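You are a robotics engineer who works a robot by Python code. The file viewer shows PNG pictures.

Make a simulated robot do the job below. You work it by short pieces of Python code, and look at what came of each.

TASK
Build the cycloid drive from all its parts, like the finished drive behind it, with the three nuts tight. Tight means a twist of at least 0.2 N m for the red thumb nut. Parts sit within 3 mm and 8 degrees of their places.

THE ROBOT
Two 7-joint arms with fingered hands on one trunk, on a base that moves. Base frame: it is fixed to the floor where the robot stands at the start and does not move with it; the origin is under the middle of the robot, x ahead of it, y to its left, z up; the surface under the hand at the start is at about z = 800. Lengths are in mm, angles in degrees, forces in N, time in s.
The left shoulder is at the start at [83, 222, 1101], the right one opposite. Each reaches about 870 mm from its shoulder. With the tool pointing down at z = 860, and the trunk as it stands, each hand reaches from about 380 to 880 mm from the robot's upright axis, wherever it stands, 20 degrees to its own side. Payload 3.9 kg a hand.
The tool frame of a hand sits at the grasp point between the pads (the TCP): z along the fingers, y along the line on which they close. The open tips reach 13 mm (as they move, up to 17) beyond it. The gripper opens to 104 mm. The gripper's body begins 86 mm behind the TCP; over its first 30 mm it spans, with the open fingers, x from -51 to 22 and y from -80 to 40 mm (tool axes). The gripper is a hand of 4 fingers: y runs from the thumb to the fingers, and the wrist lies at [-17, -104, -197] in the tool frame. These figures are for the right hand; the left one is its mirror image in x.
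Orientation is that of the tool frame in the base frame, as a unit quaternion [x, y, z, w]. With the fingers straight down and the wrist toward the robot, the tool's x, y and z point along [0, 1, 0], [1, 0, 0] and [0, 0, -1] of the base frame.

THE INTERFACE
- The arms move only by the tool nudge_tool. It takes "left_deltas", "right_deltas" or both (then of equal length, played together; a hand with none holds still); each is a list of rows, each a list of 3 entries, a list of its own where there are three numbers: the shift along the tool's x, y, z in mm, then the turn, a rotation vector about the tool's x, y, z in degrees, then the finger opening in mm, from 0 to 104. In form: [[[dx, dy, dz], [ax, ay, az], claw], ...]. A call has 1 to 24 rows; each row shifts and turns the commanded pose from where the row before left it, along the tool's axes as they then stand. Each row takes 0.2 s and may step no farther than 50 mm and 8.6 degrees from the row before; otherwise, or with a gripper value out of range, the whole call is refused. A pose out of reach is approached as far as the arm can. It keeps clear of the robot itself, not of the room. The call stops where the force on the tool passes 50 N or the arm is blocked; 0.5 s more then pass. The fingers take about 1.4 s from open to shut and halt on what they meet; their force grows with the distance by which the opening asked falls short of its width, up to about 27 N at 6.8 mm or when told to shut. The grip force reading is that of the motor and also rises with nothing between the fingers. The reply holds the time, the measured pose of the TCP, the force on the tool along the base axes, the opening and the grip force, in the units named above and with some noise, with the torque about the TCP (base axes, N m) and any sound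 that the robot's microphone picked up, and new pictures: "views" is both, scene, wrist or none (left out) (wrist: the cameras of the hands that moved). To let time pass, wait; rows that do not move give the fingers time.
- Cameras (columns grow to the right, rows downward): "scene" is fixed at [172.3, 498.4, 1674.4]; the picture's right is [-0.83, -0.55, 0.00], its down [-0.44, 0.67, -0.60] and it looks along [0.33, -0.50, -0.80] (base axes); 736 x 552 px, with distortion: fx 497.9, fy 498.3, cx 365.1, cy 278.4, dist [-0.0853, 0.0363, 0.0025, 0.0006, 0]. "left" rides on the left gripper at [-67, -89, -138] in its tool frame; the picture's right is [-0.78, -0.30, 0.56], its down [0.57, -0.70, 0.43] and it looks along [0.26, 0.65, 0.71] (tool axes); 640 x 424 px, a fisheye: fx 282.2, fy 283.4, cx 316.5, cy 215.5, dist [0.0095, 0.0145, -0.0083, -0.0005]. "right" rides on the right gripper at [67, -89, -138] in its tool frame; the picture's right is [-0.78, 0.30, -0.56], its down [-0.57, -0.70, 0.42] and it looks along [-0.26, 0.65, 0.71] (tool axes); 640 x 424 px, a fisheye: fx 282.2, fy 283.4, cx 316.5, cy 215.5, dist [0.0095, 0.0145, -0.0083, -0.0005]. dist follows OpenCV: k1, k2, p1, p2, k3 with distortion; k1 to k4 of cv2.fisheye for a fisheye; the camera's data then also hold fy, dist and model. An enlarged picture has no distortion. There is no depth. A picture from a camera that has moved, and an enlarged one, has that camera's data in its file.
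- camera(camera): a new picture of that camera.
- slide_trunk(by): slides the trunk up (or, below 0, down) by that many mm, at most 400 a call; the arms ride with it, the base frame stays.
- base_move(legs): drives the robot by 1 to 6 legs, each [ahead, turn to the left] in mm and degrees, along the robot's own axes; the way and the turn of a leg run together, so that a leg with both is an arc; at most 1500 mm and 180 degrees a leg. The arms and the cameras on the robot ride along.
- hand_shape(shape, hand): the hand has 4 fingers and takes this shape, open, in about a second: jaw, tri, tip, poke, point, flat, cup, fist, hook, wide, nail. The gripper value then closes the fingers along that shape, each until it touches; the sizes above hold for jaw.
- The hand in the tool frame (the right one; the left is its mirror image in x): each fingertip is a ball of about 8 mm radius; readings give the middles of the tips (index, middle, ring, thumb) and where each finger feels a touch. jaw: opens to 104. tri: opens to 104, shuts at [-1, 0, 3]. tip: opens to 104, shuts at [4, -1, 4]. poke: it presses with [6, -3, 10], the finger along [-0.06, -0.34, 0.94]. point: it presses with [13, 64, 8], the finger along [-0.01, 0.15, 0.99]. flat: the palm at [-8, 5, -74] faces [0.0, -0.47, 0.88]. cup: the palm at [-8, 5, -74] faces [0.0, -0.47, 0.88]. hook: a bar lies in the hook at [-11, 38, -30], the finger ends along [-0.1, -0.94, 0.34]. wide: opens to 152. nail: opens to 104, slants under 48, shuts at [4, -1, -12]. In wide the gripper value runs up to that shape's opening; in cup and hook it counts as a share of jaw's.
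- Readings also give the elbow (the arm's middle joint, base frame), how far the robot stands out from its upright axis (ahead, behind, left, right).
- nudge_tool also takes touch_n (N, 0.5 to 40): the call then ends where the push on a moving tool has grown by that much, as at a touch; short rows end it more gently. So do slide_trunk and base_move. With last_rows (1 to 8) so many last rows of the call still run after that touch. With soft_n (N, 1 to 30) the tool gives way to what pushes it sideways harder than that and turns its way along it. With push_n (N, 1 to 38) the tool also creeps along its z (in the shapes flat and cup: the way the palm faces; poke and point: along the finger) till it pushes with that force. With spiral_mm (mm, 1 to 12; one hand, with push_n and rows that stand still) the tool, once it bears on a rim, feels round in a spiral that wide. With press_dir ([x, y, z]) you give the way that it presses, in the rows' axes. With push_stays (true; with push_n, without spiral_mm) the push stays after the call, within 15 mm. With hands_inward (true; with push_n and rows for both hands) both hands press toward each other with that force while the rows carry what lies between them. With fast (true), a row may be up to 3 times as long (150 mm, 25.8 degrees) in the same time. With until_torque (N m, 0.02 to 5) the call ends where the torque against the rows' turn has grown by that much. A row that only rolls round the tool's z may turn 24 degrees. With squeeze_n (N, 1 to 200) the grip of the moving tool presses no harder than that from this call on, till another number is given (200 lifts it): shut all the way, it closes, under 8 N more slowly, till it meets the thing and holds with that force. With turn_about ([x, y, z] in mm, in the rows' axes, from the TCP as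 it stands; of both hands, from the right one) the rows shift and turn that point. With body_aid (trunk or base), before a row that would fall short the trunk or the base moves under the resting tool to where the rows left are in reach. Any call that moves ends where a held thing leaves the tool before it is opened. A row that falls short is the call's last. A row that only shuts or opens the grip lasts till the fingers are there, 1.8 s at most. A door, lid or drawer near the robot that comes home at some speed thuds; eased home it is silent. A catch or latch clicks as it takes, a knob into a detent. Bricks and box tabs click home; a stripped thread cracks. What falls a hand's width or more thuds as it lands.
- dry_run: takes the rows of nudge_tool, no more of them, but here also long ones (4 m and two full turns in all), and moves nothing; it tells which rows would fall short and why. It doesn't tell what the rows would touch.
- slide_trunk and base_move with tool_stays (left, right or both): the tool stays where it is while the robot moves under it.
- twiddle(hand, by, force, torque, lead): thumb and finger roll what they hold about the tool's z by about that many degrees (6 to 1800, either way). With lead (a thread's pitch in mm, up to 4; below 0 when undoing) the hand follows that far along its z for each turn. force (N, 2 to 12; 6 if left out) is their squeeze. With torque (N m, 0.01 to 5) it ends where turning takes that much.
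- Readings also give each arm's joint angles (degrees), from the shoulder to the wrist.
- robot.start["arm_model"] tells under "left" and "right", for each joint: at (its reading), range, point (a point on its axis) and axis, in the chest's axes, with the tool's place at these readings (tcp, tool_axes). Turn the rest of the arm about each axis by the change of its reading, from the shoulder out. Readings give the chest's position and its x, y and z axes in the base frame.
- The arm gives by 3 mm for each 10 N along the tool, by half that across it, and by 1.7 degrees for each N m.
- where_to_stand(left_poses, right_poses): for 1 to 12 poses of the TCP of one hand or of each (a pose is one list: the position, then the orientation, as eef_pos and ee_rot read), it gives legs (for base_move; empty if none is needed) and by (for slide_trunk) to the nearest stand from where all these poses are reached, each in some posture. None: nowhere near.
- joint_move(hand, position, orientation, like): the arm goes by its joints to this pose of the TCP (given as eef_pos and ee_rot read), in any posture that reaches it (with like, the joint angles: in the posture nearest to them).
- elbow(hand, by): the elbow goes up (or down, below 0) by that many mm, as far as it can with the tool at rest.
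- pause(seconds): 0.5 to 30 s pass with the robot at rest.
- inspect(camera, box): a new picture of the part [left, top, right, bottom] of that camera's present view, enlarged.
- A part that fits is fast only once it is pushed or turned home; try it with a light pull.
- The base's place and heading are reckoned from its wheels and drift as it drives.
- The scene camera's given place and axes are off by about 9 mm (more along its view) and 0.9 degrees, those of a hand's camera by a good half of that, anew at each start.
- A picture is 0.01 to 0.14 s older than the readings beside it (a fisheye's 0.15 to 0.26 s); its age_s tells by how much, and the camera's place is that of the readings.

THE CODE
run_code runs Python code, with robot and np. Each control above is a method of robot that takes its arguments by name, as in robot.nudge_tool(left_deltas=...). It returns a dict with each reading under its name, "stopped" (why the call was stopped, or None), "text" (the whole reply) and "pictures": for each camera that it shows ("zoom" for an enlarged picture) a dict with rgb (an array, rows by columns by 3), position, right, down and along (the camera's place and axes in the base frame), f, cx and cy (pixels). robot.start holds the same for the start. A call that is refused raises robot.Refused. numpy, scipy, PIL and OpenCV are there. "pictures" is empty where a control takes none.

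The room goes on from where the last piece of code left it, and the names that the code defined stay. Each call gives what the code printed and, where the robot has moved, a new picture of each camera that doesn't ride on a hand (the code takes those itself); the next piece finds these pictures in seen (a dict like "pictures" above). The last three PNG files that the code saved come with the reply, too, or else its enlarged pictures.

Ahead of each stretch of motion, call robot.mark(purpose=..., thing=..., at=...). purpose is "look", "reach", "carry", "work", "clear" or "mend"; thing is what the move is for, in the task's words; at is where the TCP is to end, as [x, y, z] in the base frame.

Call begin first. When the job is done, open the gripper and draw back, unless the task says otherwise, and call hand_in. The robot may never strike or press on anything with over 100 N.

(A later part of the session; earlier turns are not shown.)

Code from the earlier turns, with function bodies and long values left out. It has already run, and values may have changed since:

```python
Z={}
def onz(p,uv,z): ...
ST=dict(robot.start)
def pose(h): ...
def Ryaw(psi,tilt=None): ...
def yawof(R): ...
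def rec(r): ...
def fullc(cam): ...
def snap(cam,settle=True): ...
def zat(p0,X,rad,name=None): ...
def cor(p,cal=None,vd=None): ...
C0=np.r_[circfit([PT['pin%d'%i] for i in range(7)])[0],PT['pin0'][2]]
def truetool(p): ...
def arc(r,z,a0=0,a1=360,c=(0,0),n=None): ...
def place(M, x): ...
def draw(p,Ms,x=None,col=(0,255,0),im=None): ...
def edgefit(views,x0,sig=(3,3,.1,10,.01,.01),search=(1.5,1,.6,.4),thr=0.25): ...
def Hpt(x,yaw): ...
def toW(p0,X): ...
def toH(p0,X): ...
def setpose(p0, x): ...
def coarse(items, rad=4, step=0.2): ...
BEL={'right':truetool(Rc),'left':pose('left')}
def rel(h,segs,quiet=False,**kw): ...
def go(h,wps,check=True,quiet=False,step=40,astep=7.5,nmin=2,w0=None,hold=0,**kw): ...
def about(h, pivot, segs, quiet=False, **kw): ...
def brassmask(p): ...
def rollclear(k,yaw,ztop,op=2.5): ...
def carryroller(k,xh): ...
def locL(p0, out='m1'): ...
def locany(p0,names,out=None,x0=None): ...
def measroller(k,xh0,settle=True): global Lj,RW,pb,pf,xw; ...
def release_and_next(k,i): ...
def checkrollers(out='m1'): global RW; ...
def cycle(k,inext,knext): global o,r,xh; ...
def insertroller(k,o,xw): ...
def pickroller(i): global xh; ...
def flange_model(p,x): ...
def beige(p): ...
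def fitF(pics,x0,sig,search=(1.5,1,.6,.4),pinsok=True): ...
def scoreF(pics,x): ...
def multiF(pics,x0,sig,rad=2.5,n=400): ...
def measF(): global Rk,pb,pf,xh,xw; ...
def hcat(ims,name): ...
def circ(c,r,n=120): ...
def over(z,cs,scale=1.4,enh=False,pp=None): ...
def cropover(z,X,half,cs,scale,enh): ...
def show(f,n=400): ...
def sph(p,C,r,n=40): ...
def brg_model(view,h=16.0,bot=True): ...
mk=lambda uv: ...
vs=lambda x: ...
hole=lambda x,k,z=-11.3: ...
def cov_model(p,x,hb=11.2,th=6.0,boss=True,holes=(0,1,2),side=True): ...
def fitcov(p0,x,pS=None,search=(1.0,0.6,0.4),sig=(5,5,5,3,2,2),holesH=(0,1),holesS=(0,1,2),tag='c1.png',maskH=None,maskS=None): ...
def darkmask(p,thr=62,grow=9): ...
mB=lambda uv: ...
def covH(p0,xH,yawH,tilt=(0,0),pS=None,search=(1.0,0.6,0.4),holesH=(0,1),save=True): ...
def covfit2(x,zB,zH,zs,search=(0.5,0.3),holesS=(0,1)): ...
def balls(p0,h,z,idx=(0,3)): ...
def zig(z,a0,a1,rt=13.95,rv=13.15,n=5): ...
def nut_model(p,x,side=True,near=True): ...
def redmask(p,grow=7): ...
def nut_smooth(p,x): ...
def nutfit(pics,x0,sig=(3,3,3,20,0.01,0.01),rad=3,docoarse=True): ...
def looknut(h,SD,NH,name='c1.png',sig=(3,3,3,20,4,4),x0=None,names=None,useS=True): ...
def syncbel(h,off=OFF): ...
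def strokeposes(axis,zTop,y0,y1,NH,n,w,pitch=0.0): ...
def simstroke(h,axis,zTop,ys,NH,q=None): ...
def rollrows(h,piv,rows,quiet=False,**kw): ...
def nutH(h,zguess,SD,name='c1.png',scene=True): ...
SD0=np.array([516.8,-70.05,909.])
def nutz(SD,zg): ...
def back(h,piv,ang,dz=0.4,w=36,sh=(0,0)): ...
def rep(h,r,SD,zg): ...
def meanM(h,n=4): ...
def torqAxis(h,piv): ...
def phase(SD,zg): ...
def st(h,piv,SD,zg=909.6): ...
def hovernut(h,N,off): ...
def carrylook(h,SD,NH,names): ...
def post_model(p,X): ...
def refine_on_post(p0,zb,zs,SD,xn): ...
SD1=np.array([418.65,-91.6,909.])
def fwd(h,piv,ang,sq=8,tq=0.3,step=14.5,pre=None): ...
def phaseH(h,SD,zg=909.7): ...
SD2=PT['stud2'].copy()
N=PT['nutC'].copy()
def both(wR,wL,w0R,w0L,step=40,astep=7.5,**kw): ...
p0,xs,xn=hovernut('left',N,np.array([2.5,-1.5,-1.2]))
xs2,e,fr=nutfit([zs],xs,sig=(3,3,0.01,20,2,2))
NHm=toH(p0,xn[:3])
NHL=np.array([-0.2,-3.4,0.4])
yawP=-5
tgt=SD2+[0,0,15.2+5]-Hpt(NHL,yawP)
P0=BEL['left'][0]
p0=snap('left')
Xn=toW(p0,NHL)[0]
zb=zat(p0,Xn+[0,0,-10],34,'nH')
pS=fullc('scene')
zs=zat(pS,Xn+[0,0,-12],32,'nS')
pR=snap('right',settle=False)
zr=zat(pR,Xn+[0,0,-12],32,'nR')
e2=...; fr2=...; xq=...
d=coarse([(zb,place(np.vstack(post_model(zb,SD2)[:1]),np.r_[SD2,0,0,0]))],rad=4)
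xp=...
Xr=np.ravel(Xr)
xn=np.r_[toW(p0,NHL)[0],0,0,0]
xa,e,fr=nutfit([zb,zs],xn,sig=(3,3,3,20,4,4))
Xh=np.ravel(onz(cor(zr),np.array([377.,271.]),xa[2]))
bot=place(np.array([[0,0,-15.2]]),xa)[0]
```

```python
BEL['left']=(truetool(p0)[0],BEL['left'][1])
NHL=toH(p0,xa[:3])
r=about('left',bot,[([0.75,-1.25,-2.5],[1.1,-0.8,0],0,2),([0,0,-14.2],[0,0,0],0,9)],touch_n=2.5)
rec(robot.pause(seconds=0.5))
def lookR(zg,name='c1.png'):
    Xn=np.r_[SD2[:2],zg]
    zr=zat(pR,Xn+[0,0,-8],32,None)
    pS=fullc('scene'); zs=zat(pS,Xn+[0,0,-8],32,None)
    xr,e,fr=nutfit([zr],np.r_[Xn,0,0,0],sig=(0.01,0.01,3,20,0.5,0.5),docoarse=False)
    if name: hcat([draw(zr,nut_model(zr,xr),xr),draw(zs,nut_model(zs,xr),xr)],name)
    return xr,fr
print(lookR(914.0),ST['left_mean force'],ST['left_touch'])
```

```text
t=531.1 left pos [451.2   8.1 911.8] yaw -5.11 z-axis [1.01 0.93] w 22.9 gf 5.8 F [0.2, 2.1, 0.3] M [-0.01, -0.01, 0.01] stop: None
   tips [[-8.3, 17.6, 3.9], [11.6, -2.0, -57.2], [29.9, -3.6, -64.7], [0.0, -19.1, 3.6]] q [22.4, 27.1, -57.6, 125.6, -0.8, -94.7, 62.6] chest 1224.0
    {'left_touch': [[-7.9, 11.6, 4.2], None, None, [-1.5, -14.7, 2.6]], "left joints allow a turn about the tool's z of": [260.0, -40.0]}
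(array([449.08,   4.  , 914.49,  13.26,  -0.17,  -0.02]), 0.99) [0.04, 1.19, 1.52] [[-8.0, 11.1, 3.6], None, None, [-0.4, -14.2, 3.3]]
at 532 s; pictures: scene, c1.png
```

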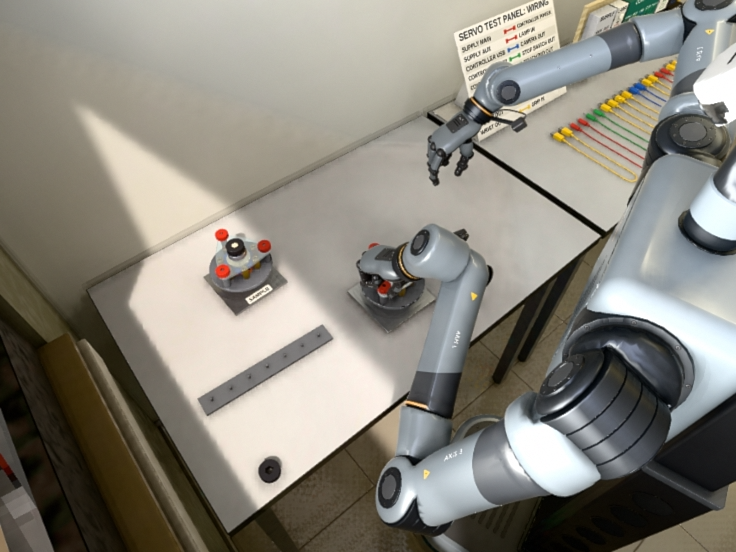

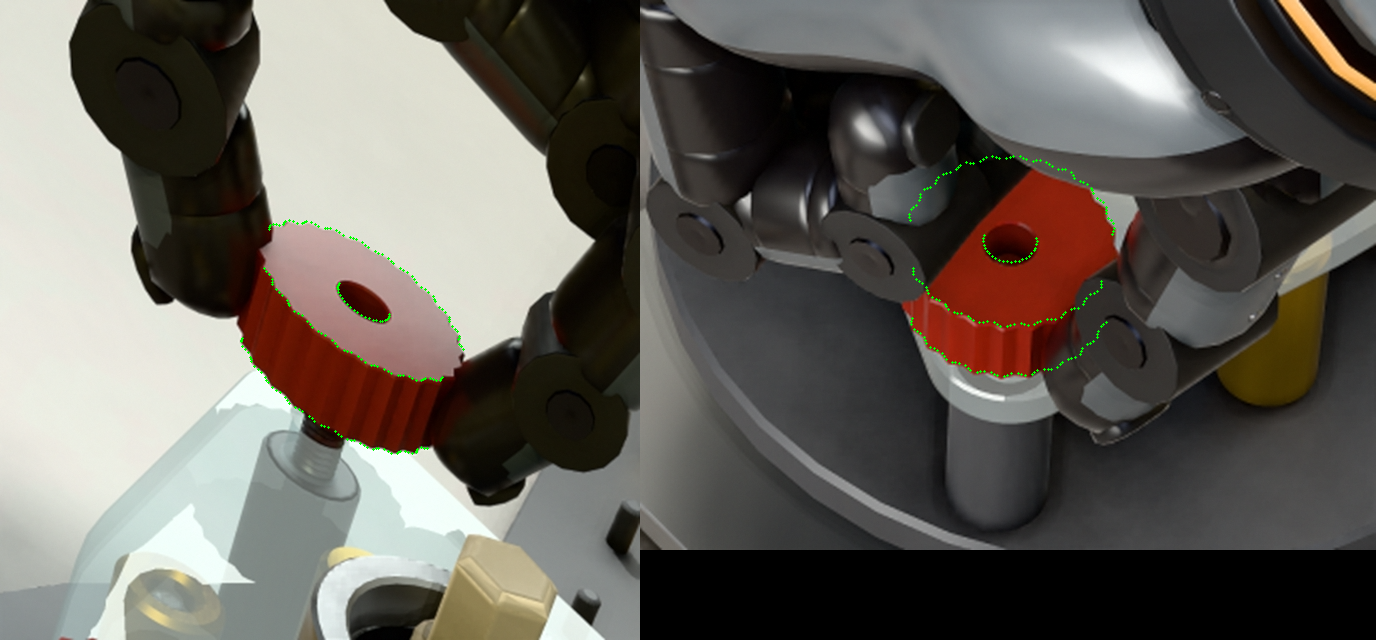

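```python
robot.mark(purpose='work',thing='red thumb nut',at=[float(v) for v in np.r_[SD2[:2],909.5].round(1)])
PIVL=np.array([-4.3,-0.9,0])
R_=pose('left')[1]; fix=np.degrees((R_.inv()*Ryaw(yawof(R_))).as_rotvec()); print(fix)
sh=R_.inv().apply([0,0.3,-0.2])
r=rollrows('left',PIVL,[(sh,[fix[0],fix[1],5],0)]+[([0,0,0],[0,0,15],0)]*10,squeeze_n=8,until_torque=0.3)
xr,fr=lookR(914.0); print(xr,fr,ST['left_touch'])
if not r['stopped']:
    p0,xh_,_=nutH('left',913.6,SD2,scene=False,name='c2.png')
    back('left',PIVL,155,dz=0.42)
    print(yawof(pose('left')[1]),pose('left')[0],ST['left_wrist_force'],ST['left_joint angles'])
    p0,xh_,_=nutH('left',913.6,SD2,scene=False,name='c3.png')
    print(lookR(914.0,None))
```

```text
[ 0.93 -1.01  0.01]
t=534.3 left pos [449.8  -0.4 911.3] yaw -160.21 z-axis [-0.23 -0.12] w 22.9 gf 8.0 F [1.9, -0.1, 1.6] M [0.01, -0.06, 0.02] stop: None
   tips [[-8.2, 15.8, 4.2], [11.6, -2.0, -57.2], [29.9, -3.6, -64.7], [-0.8, -20.8, 3.2]] q [57.4, 30.0, -55.7, 92.5, 101.9, -99.7, -89.4] chest 1223.9
    {'left_touch': [[-8.3, 11.8, 4.1], None, None, [-2.1, -15.0, 3.0]], "left joints allow a turn about the tool's z of": [100.0, -200.0]}
[449.08   4.01 914.47  -3.36   0.03  -0.6 ] 0.93 [[-8.3, 11.8, 4.1], None, None, [-2.1, -15.0, 3.0]]
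hand [447.73   1.7  911.61  10.95   0.39  -0.47] 0.029 0.98 H [ 0.04 -2.75 -0.41]
-5.106024506608061 [451.4   9.8 910.3] [0.8, -0.2, 0.1] [24.0, 29.1, -58.3, 126.3, 2.1, -94.3, 65.0]
hand [450.73   4.88 911.55  10.32   0.17  -1.03] 0.043 0.98 H [ 1.62 -2.69 -0.08]
(array([449.08,   4.  , 914.07,  10.7 ,  -0.06,   0.2 ]), 1.0)
at 539 s; pictures: scene, c2.png, nH.png, c3.png
```

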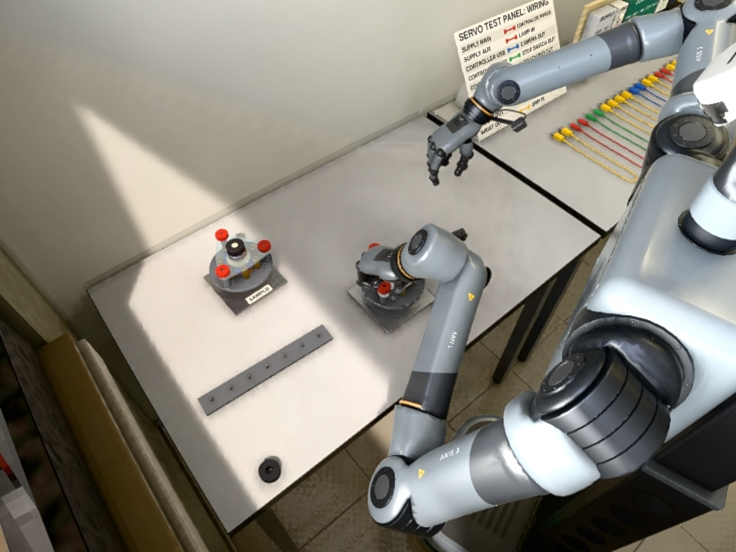

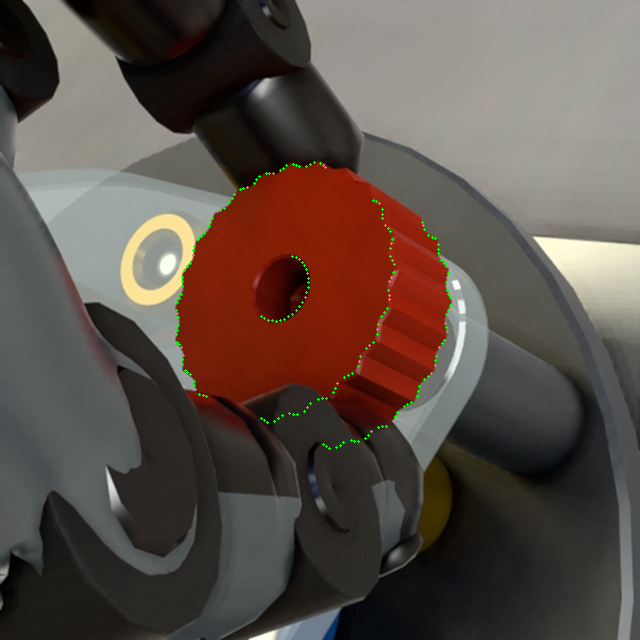

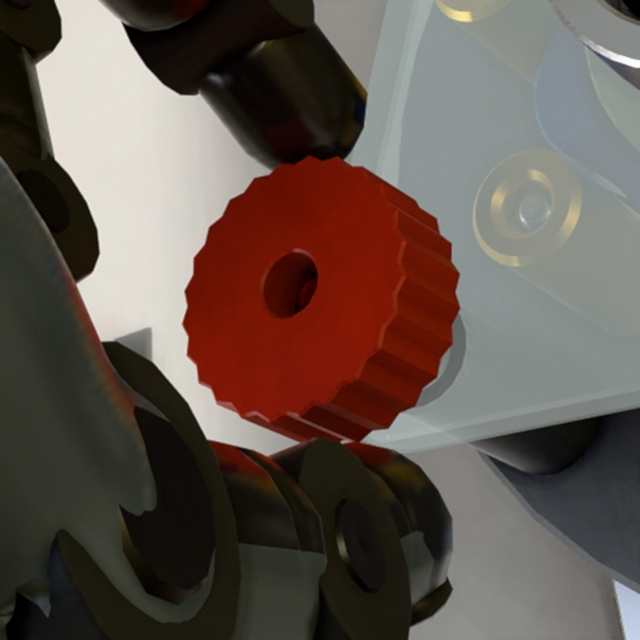

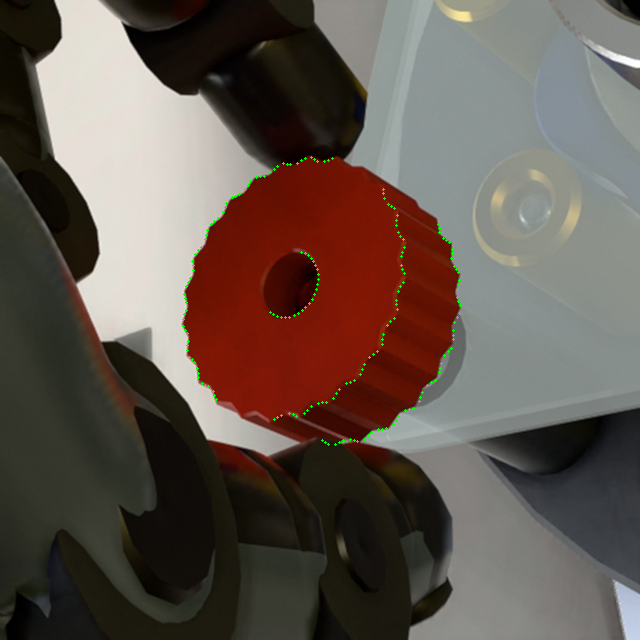

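```python
zg=914.07
for i in range(8):
    r=fwd('left',PIVL,155,step=15.5,pre=[0,0.8,-0.4] if i==0 else None)
    print('t %.1f'%ST['t'],'F',ST['left_wrist_force'],'M',ST['left_moment'],[t for t in ST['left_touch'] if t],'z',pose('left')[0][2],'elbow',ST['left_elbow'],r['stopped'])
    if r['stopped'] or np.linalg.norm(ST['left_wrist_force'])>7: break
    back('left',PIVL,155,dz=0.43 if i<7 else 0.2)
    xr,fr=lookR(zg-0.43,None); zg=xr[2]
    print('    back F',ST['left_wrist_force'],'nut z %.2f'%zg,fr,ST['left_joint angles'])
p0,xh_,_=nutH('left',zg-0.5,SD2,scene=False,name='c3.png')
print(lookR(zg))
```

```text
t 542.6 F [-1.6, -0.4, 0.1] M [-0.01, -0.01, 0.05] [[-6.6, 12.0, 3.8], [-1.2, -14.1, 2.9]] z 911.4 elbow [340.9, 301.7, 1115.3] None
    back F [-0.6, 0.3, 0.9] nut z 913.64 0.96 [25.3, 30.6, -58.9, 126.5, 4.0, -93.6, 66.4]
t 549.7 F [-2.6, 0.0, 0.4] M [-0.03, 0.11, 0.03] [[-6.3, 11.6, 3.6], [-0.7, -13.6, 3.2]] z 910.6 elbow [341.9, 300.9, 1123.0] None
    back F [0.1, 0.0, -1.2] nut z 913.37 1.0 [27.0, 32.3, -60.5, 126.7, 4.9, -93.1, 68.6]
t 556.9 F [1.3, -0.6, -0.1] M [0.02, -0.03, 0.04] [[-7.2, 12.6, 4.0], [-2.2, -14.9, 3.2]] z 909.3 elbow [347.3, 304.3, 1126.9] None
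    back F [0.2, 0.3, -0.1] nut z 912.92 1.0 [29.3, 34.2, -62.3, 127.2, 6.6, -92.6, 70.9]
t 564.3 F [-3.0, 1.9, 0.4] M [0.0, 0.01, 0.03] [[-6.7, 11.5, 4.8], [-2.3, -13.9, 3.4]] z 909.7 elbow [347.9, 304.1, 1130.0] None
    back F [-0.4, 1.5, -0.5] nut z 912.52 0.96 [31.3, 35.8, -63.8, 127.5, 8.0, -92.2, 73.5]
t 571.7 F [-2.0, 0.2, -0.5] M [-0.01, 0.01, 0.02] [[-7.3, 12.0, 3.9], [-1.2, -13.9, 1.7]] z 908.9 elbow [347.7, 305.4, 1139.2] None
    back F [-1.4, 0.1, -0.7] nut z 912.04 0.98 [33.8, 37.4, -65.5, 127.8, 10.1, -91.7, 75.6]
t 579.0 F [-1.8, -1.3, -0.3] M [-0.04, 0.02, 0.05] [[-7.8, 11.9, 4.6], [-0.8, -12.6, 2.3]] z 909.1 elbow [350.5, 303.9, 1148.8] None
    back F [0.0, -0.4, -0.6] nut z 911.69 0.98 [35.9, 39.1, -67.3, 128.2, 11.3, -90.9, 78.0]
t 586.3 F [-0.4, -1.7, 0.4] M [0.0, -0.01, -0.01] [[-8.8, 11.4, 3.8], [0.7, -14.1, 3.7]] z 908.2 elbow [353.4, 308.0, 1152.9] None
    back F [0.3, 1.3, 1.0] nut z 910.71 0.93 [38.2, 40.5, -69.0, 128.6, 12.7, -90.2, 79.8]
t 593.3 F [-1.0, -0.7, 0.3] M [0.02, 0.05, 0.01] [[-7.5, 12.2, 4.4], [-0.1, -13.9, 2.3]] z 907.9 elbow [356.3, 304.4, 1162.3] None
    back F [0.3, -0.3, -0.1] nut z 909.55 0.82 [40.1, 41.7, -70.8, 128.7, 13.6, -89.5, 81.8]
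hand [453.18   8.72 910.61   4.03  -0.35  -0.82] 0.072 0.8 H [2.92 1.38 1.78]
(array([449.08,   4.  , 909.62,   4.66,  -0.05,   0.11]), 0.82)
at 598 s; pictures: scene, nH.png, c3.png, c1.png
```

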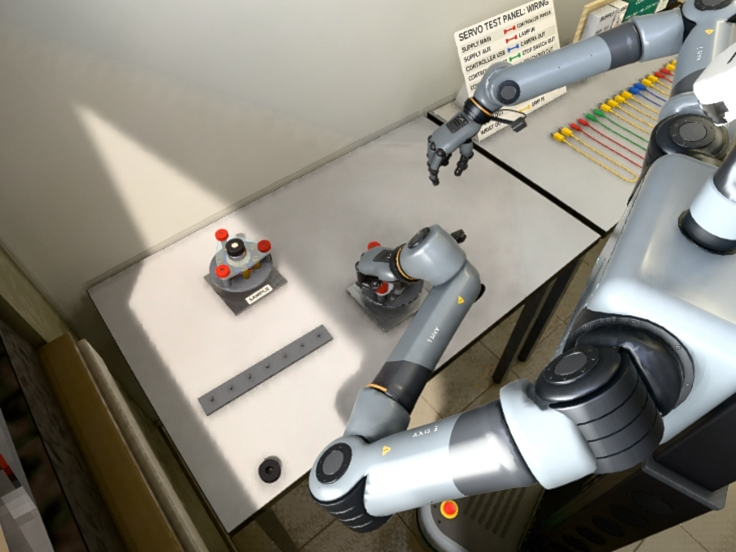

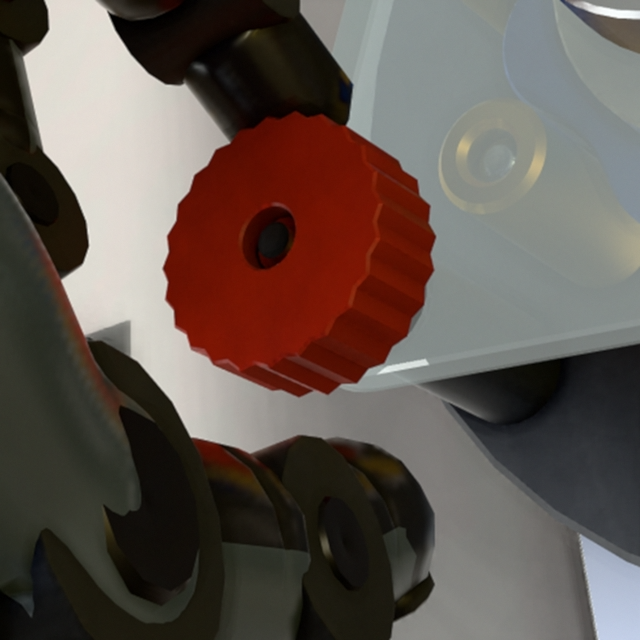

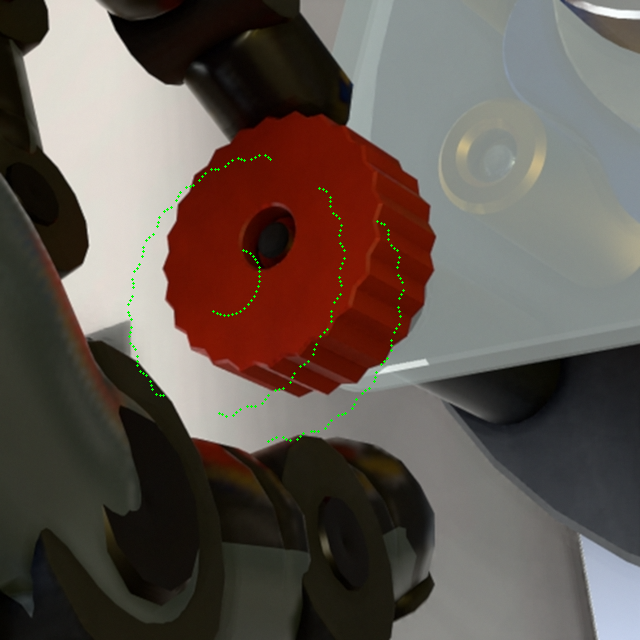

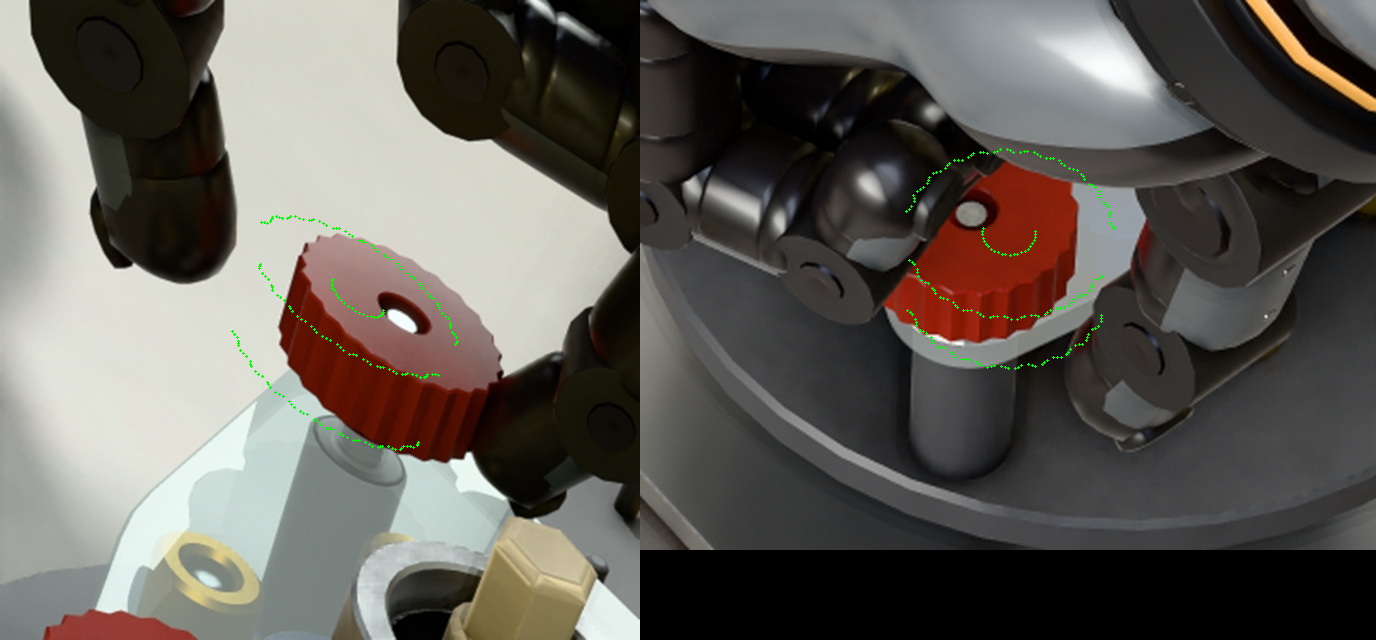

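```python
pS=fullc('scene')
zsA=zat(pS,C0+[0,0,-20],130,'wholeS')
zrA=zat(pR,C0+[0,0,-20],110,'wholeR')
M=[circ(SD0+[0,0,0.7],13.5,60),circ(SD1+[0,0,0.7],13.5,60),circ(SD2+[0,0,0.7],13.5,60),circ(np.r_[C0[:2],906.],19.4,80)]
hcat([draw(zsA,M),draw(zrA,M)],'c1.png')
old=Z['baseS']
hcat([draw(old,M)],'c2.png')
```

```text
at 598 s; pictures: wholeR.png, c1.png, c2.png
```

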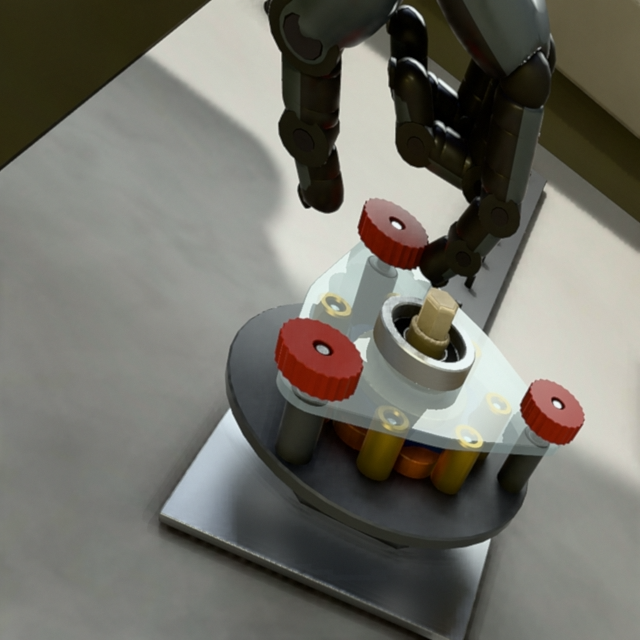

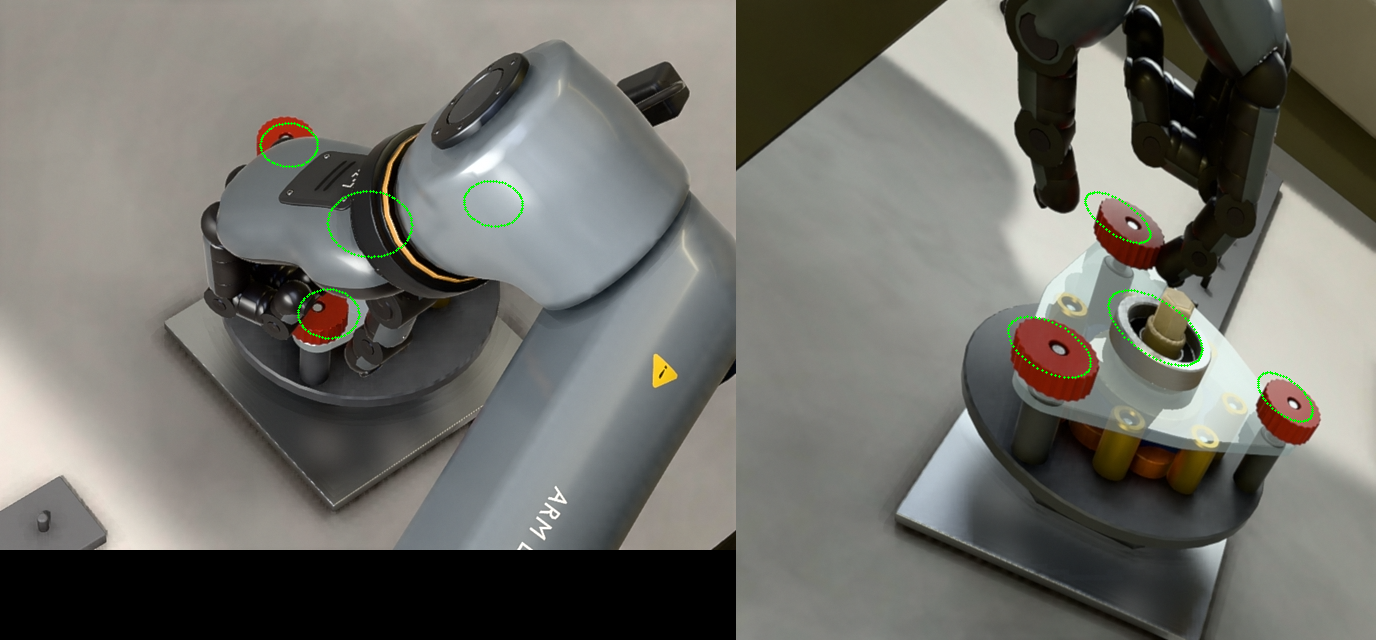

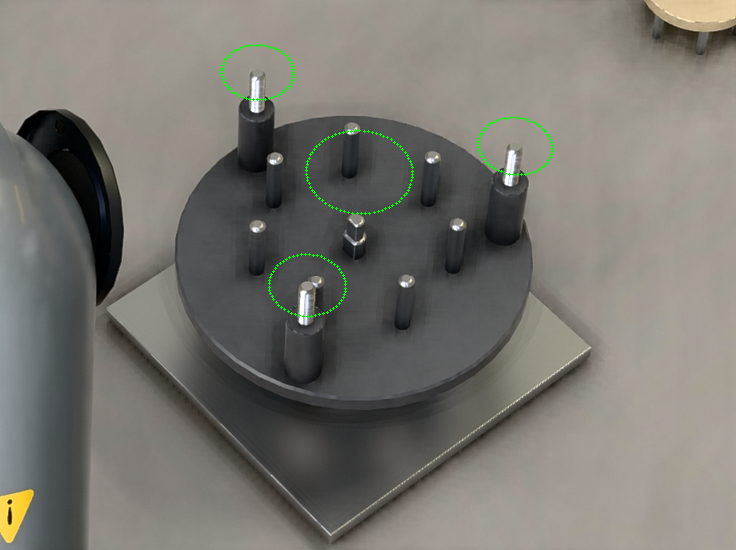

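```python
NEW={}
for nm,S_,g in (('stud0',SD0,[3.5,-1.5]),('stud1',SD1,[3,0]),('stud2',SD2,[6,0])):
    X=np.r_[S_[:2]+g,909.8]
    zr=zat(pR,X+[0,0,-6],28,None)
    x,e,fr=nutfit([zr],np.r_[X,0,0,0],sig=(4,4,0.01,20,0.3,0.3),rad=4)
    print(nm,'R',x,e,fr,x[:2]-S_[:2])
    NEW[nm]=(x,zr)
    if nm!='stud1':
        zs=zat(pS,X+[0,0,-6],28,None)
        x2,e,fr=nutfit([zs],np.r_[X,0,0,0],sig=(4,4,0.01,20,0.3,0.3),rad=4)
        print(nm,'S',x2,e,fr,x2[:2]-S_[:2]); NEW[nm+'S']=(x2,zs)
hcat([draw(z,nut_model(z,x),x) for x,z in (NEW['stud0'],NEW['stud1'],NEW['stud2'])],'c1.png')
hcat([draw(z,nut_model(z,x),x) for x,z in (NEW['stud0S'],NEW['stud2S'])],'c2.png')
p0=snap('left',settle=False); setpose(p0,BEL['left'][0])
X=np.r_[NEW['stud2S'][0][:2],910.3]
zb=zat(p0,X+[0,0,-6],32,None)
xh_,e,fr=nutfit([zb],np.r_[X,0,0,0],sig=(4,4,3,20,1,1),rad=5); print('left',xh_,e,fr,'H',toH(p0,xh_[:3]), pose('left')[0],BEL['left'][0],ST['left_fingertips'])
hcat([draw(zb,nut_model(zb,xh_),xh_)],'c3.png')
```

```text
stud0 R [520.73 -72.15 909.8   13.02  -0.03   0.  ] 0.01 1.0 [ 3.93 -2.1 ]
stud0 S [520.17 -72.64 909.8   13.49   0.05  -0.05] 0.017 1.0 [ 3.37 -2.59]
stud1 R [421.54 -90.37 909.8    5.4   -0.62   0.09] 0.03 0.98 [2.89 1.23]
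stud2 R [455.49   5.08 909.8    6.    -0.02   0.02] 0.019 0.98 [6.41 1.08]
stud2 S [455.17   3.19 909.8    5.79   0.13  -0.12] 0.05 0.91 [ 6.08 -0.81]
left [456.5    3.97 908.45   5.78   0.32  -0.92] 0.042 0.98 H [ 6.68 -3.05 -0.34] [451.3   8.7 907.7] [450.14   7.63 908.83] [[-9.1, 24.1, 4.2], [10.5, -3.2, -45.1], [30.0, -7.5, -53.9], [0.4, -25.4, 1.6]]
at 598 s; pictures: c1.png, c2.png, c3.png
```

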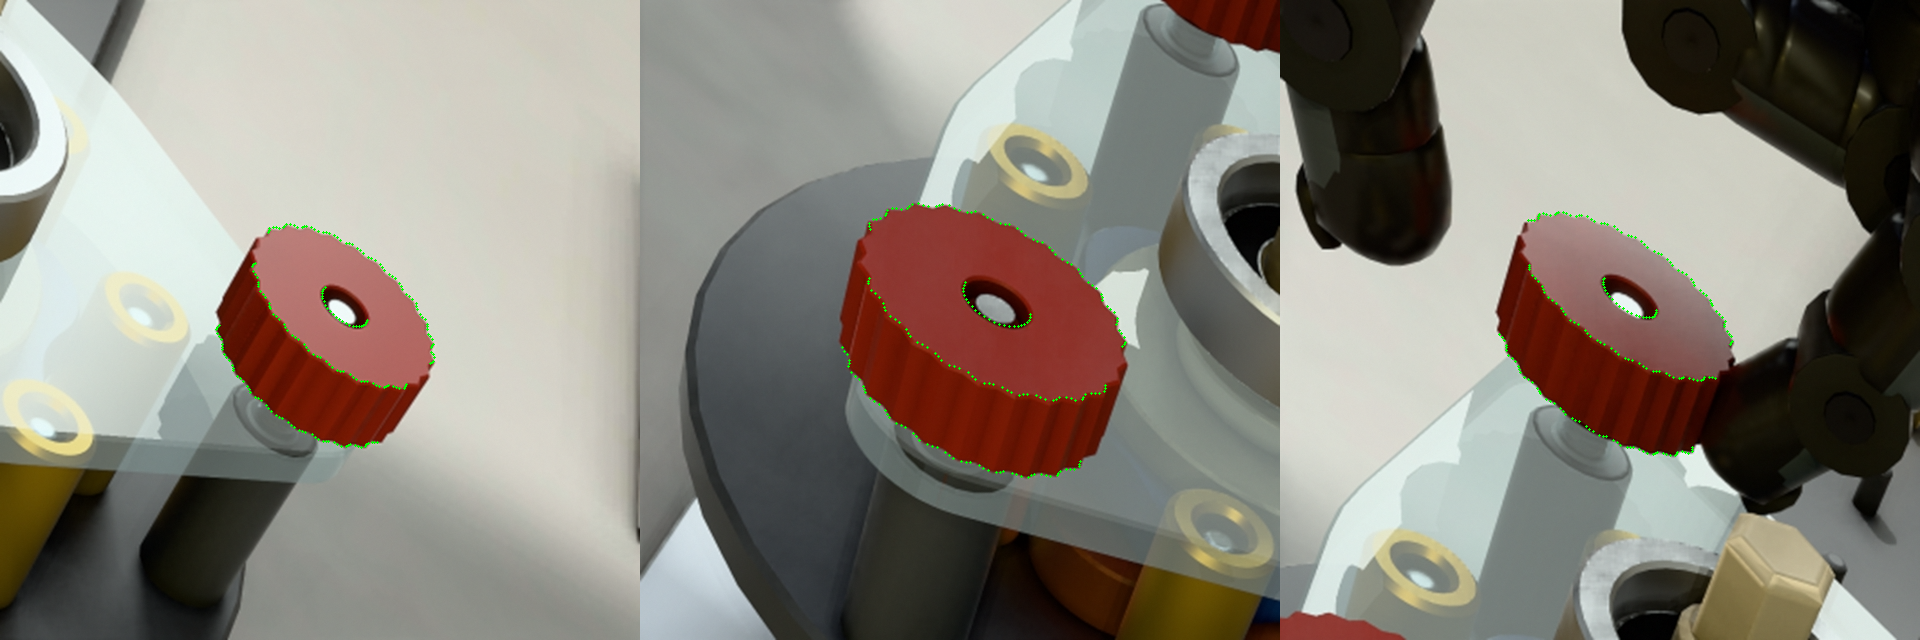

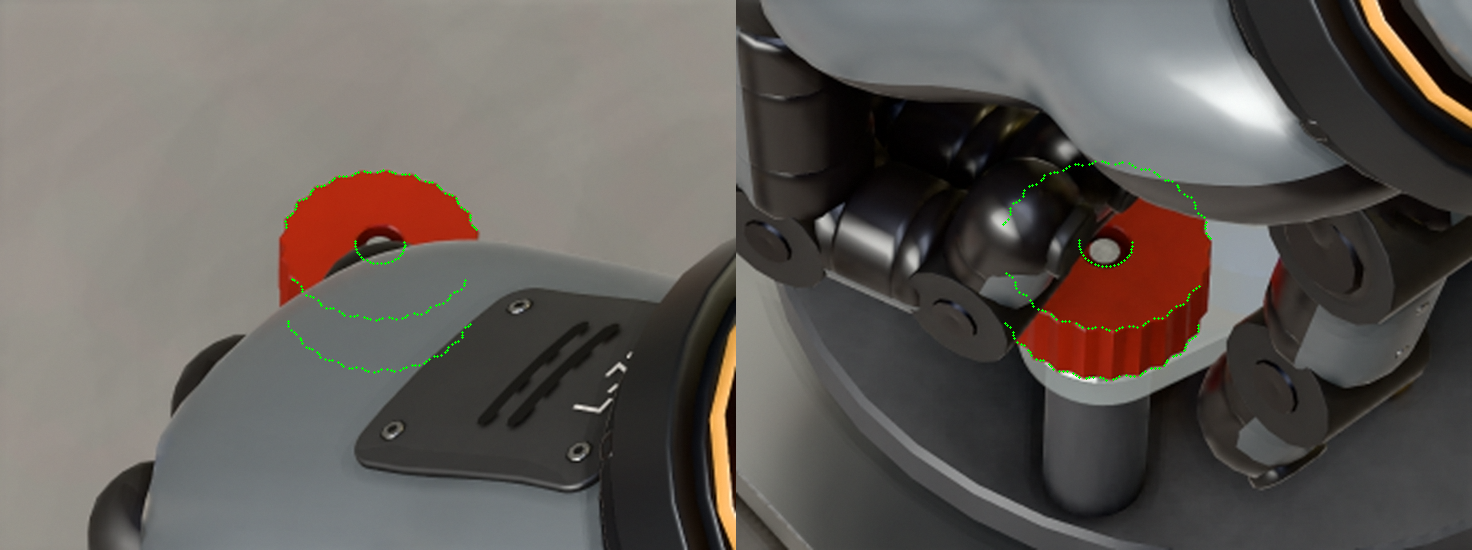

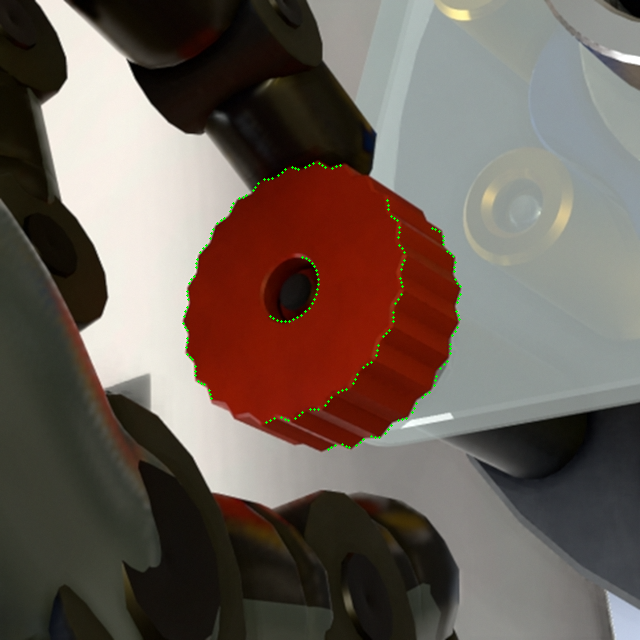

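```python
SD2=np.array([454.95,3.65,909.]); SD0n=np.array([520.15,-72.5,909.]); 
robot.mark(purpose='mend',thing='red thumb nut',at=[455.5,7.,910.])
r=rollrows('left',PIVL,[([-0.4,5.6,-2.0],[0,0,0],34)],quiet=True)
BEL['left']=(np.r_[SD2[:2],910.4]-Hpt(np.array([-0.2,-3.3,-0.9]),yawof(pose('left')[1])),BEL['left'][1])
robot.mark(purpose='work',thing='red thumb nut',at=[float(v) for v in np.r_[SD2[:2],910.5].round(1)])
r=fwd('left',PIVL,140,sq=14,tq=0.3,step=10)
print('t %.1f'%ST['t'],'yaw',yawof(pose('left')[1]),'F',ST['left_wrist_force'],'M',ST['left_moment'],[t for t in ST['left_touch'] if t],'z',pose('left')[0][2],r['stopped'])
p0,xh_,_=nutH('left',910.0,SD2,scene=False,name='c3.png')
def drivepos(name='c1.png'):
    out=[];ims=[]
    for nm in ('stud0','stud1'):
        X=NEW[nm][0][:3]
        zr=zat(pR,X+[0,0,-6],28,None)
        x,e,fr=nutfit([zr],np.r_[X,0,0,0],sig=(4,4,0.01,20,0.3,0.3),rad=3)
        out.append((nm,(x[:2]-X[:2]).round(2).tolist(),round(x[3]%15,1),fr)); ims.append(draw(zr,nut_model(zr,x),x))
    if name: hcat(ims,name)
    return out
print(drivepos())
```

```text
t 603.0 yaw -145.18078613900946 F [-0.3, 2.3, -0.2] M [0.04, 0.0, 0.13] [[-7.2, 12.1, 3.8], [-1.9, -13.7, 3.6]] z 909.7 None
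hand [453.57   0.25 909.2    9.59   0.56  -0.06] 0.024 0.99 H [ 1.02 -2.64 -2.06]
[('stud0', [0.06, -0.45], np.float64(13.4), 0.99), ('stud1', [0.18, -0.51], np.float64(5.5), 0.99)]
at 603 s; pictures: scene, nH.png, c3.png, c1.png
```

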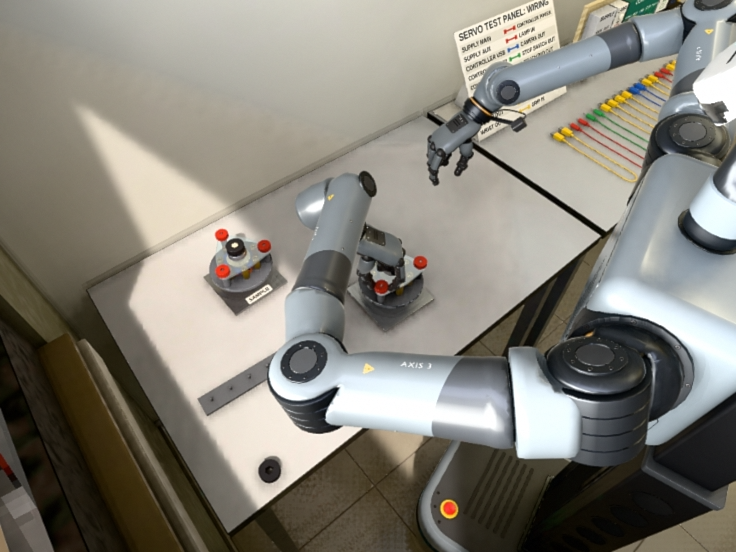

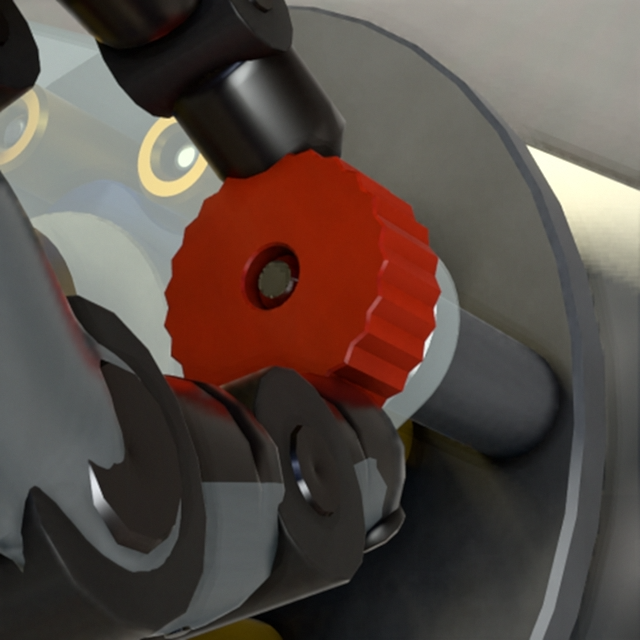

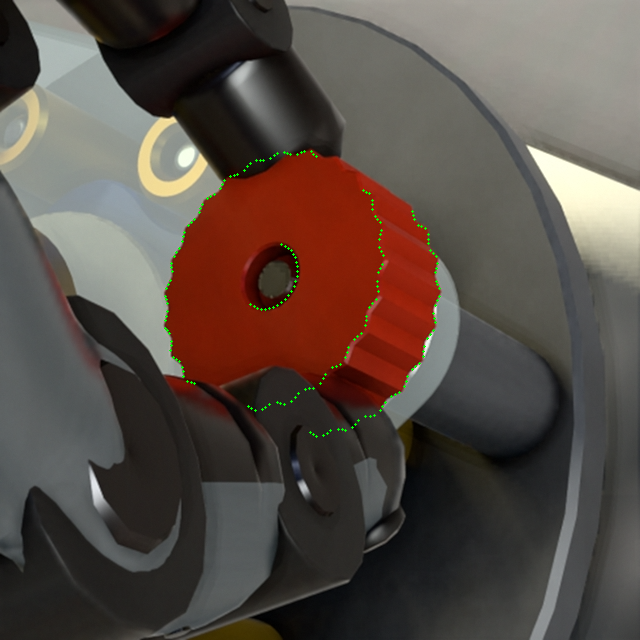

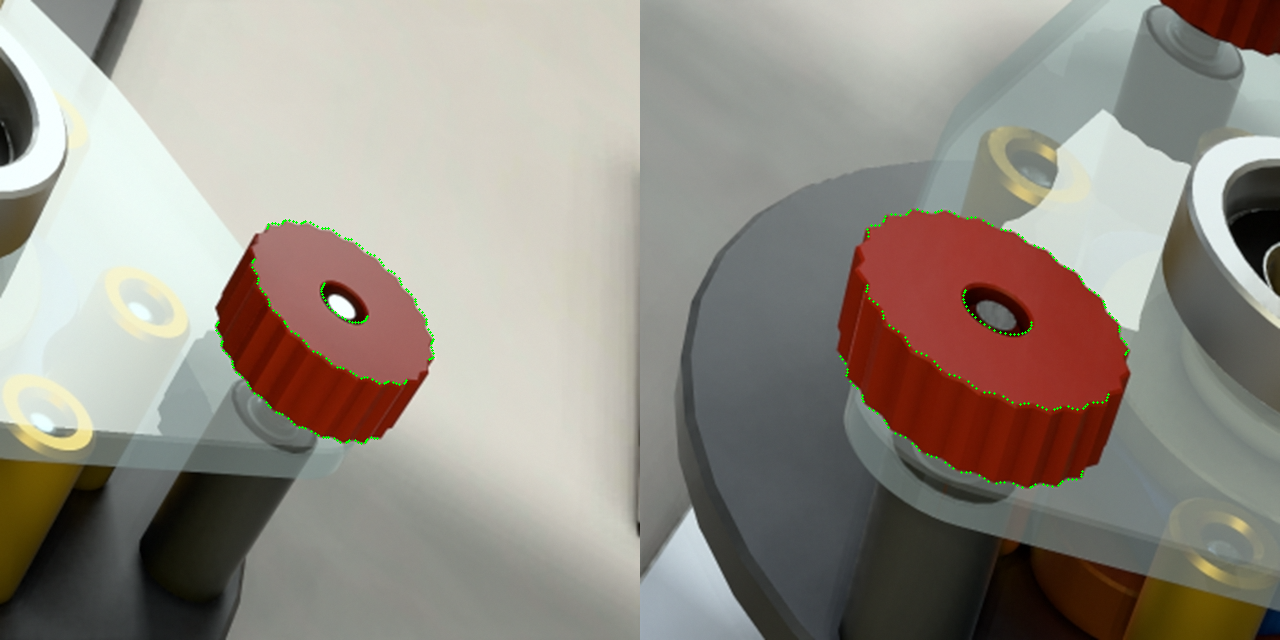

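```python
PIVL2=np.array([-4.6,-0.9,0])
r=fwd('left',PIVL2,52,sq=24,tq=0.2,step=4)
print(r['stopped'],yawof(pose('left')[1]),[t for t in ST['left_touch'] if t],ST['left_joint angles'])
M,F=meanM('left',2); print(M,F,torqAxis('left',PIVL2))
ph=phaseH('left',SD2); print(ph[:3])
print(drivepos(None))
hcat([ph[3]['rgb']],'c1.png')
```

```text
stopped in row 10 (left hand): the torque grew by the amount asked; the commanded pose is now the measured one -177.73116127412942 [[-8.7, 11.0, 4.2], [-1.3, -14.2, 2.7]] [72.0, 29.5, -71.8, 86.1, 112.3, -97.9, -107.1]
[[-0.03  0.03  0.3 ]
 [ 0.    0.03  0.23]
 [-0.02  0.07  0.23]] [0.64 1.32 0.03] 0.22995522547925593
(np.float64(10.84294244712001), array([ 1.34, -2.88, -2.33]), 0.93)
[('stud0', [0.02, -0.15], np.float64(14.0), 0.99), ('stud1', [0.12, -0.2], np.float64(5.7), 0.99)]
at 608 s; pictures: scene, c1.png
```

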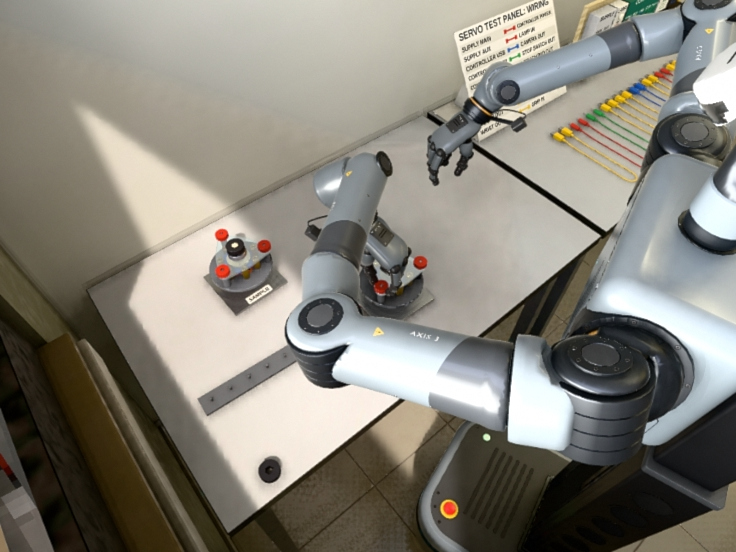

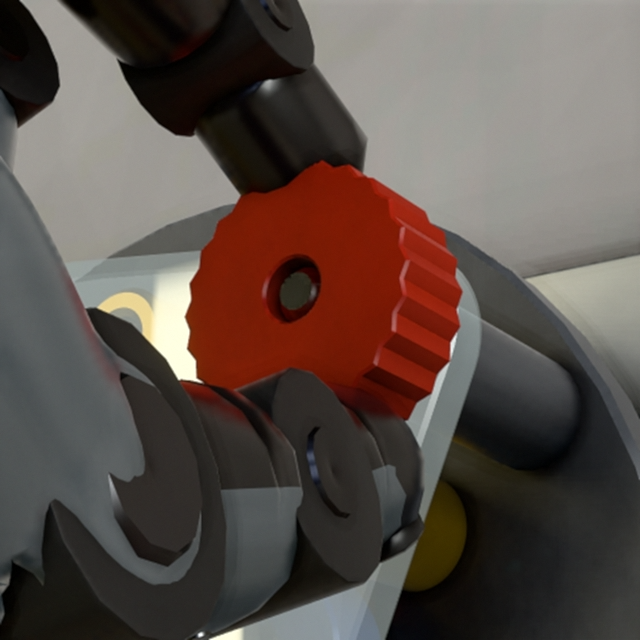

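```python
r=rollrows('left',PIVL2,[([0,0,0],[0,0,3],0)]*2,quiet=True)
M,F=meanM('left',2); print(M,F,yawof(pose('left')[1]),[t for t in ST['left_touch'] if t])
ph=phaseH('left',SD2); print(ph[:3])
print(drivepos(None))
hcat([ph[3]['rgb']],'c1.png')
```

```text
[[0.03 0.07 0.28]
 [0.04 0.06 0.27]
 [0.   0.06 0.28]] [1.18 2.26 0.93] 176.02735314858455 [[-7.4, 11.7, 3.7], [-0.5, -13.9, 2.0]]
(np.float64(6.26344983868265), array([ 1.18, -3.01, -1.81]), 0.93)
[('stud0', [0.05, -0.28], np.float64(13.3), 0.99), ('stud1', [0.14, -0.33], np.float64(5.6), 0.99)]
at 609 s; pictures: scene, c1.png
```

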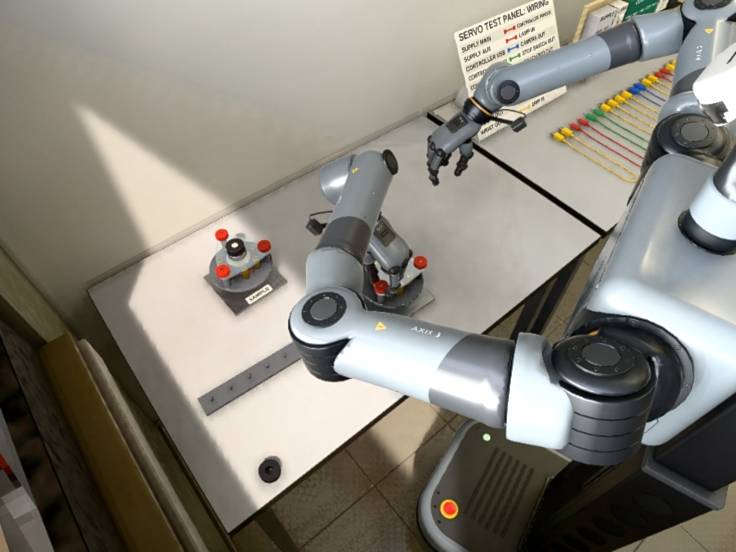

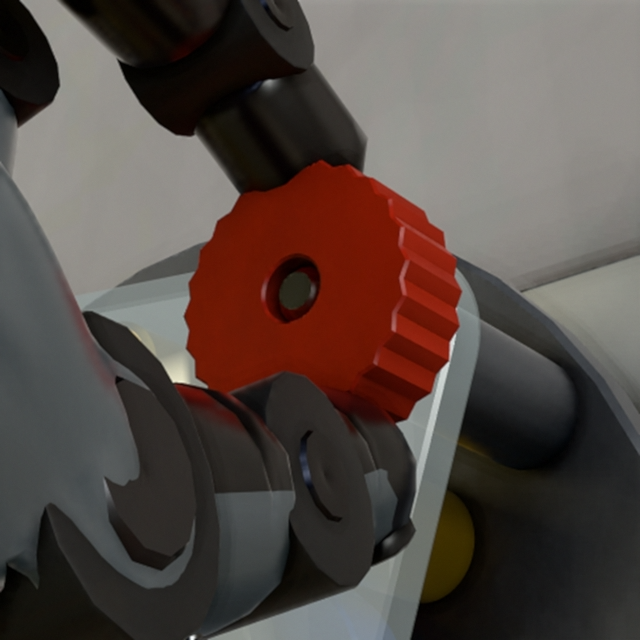

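```python
r=rollrows('left',PIVL2,[([0,0,0],[0,0,3.5],0)]*2,quiet=True)
M,F=meanM('left',2); print(M,F,yawof(pose('left')[1]),[t for t in ST['left_touch'] if t])
ph=phaseH('left',SD2); print(ph[:3])
print(drivepos(None))
hcat([ph[3]['rgb']],'c1.png')
```

```text
[[0.03 0.03 0.34]
 [0.03 0.08 0.34]
 [0.01 0.08 0.36]] [0.32 2.17 0.99] 169.12707362244768 [[-7.3, 12.8, 4.6], [-1.1, -13.6, 2.4]]
(np.float64(1.1350133504927358), array([ 1.46, -3.25, -1.97]), 0.96)
[('stud0', [-0.0, -0.19], np.float64(12.7), 0.99), ('stud1', [0.13, -0.25], np.float64(5.4), 0.99)]
at 611 s; pictures: scene, c1.png
```

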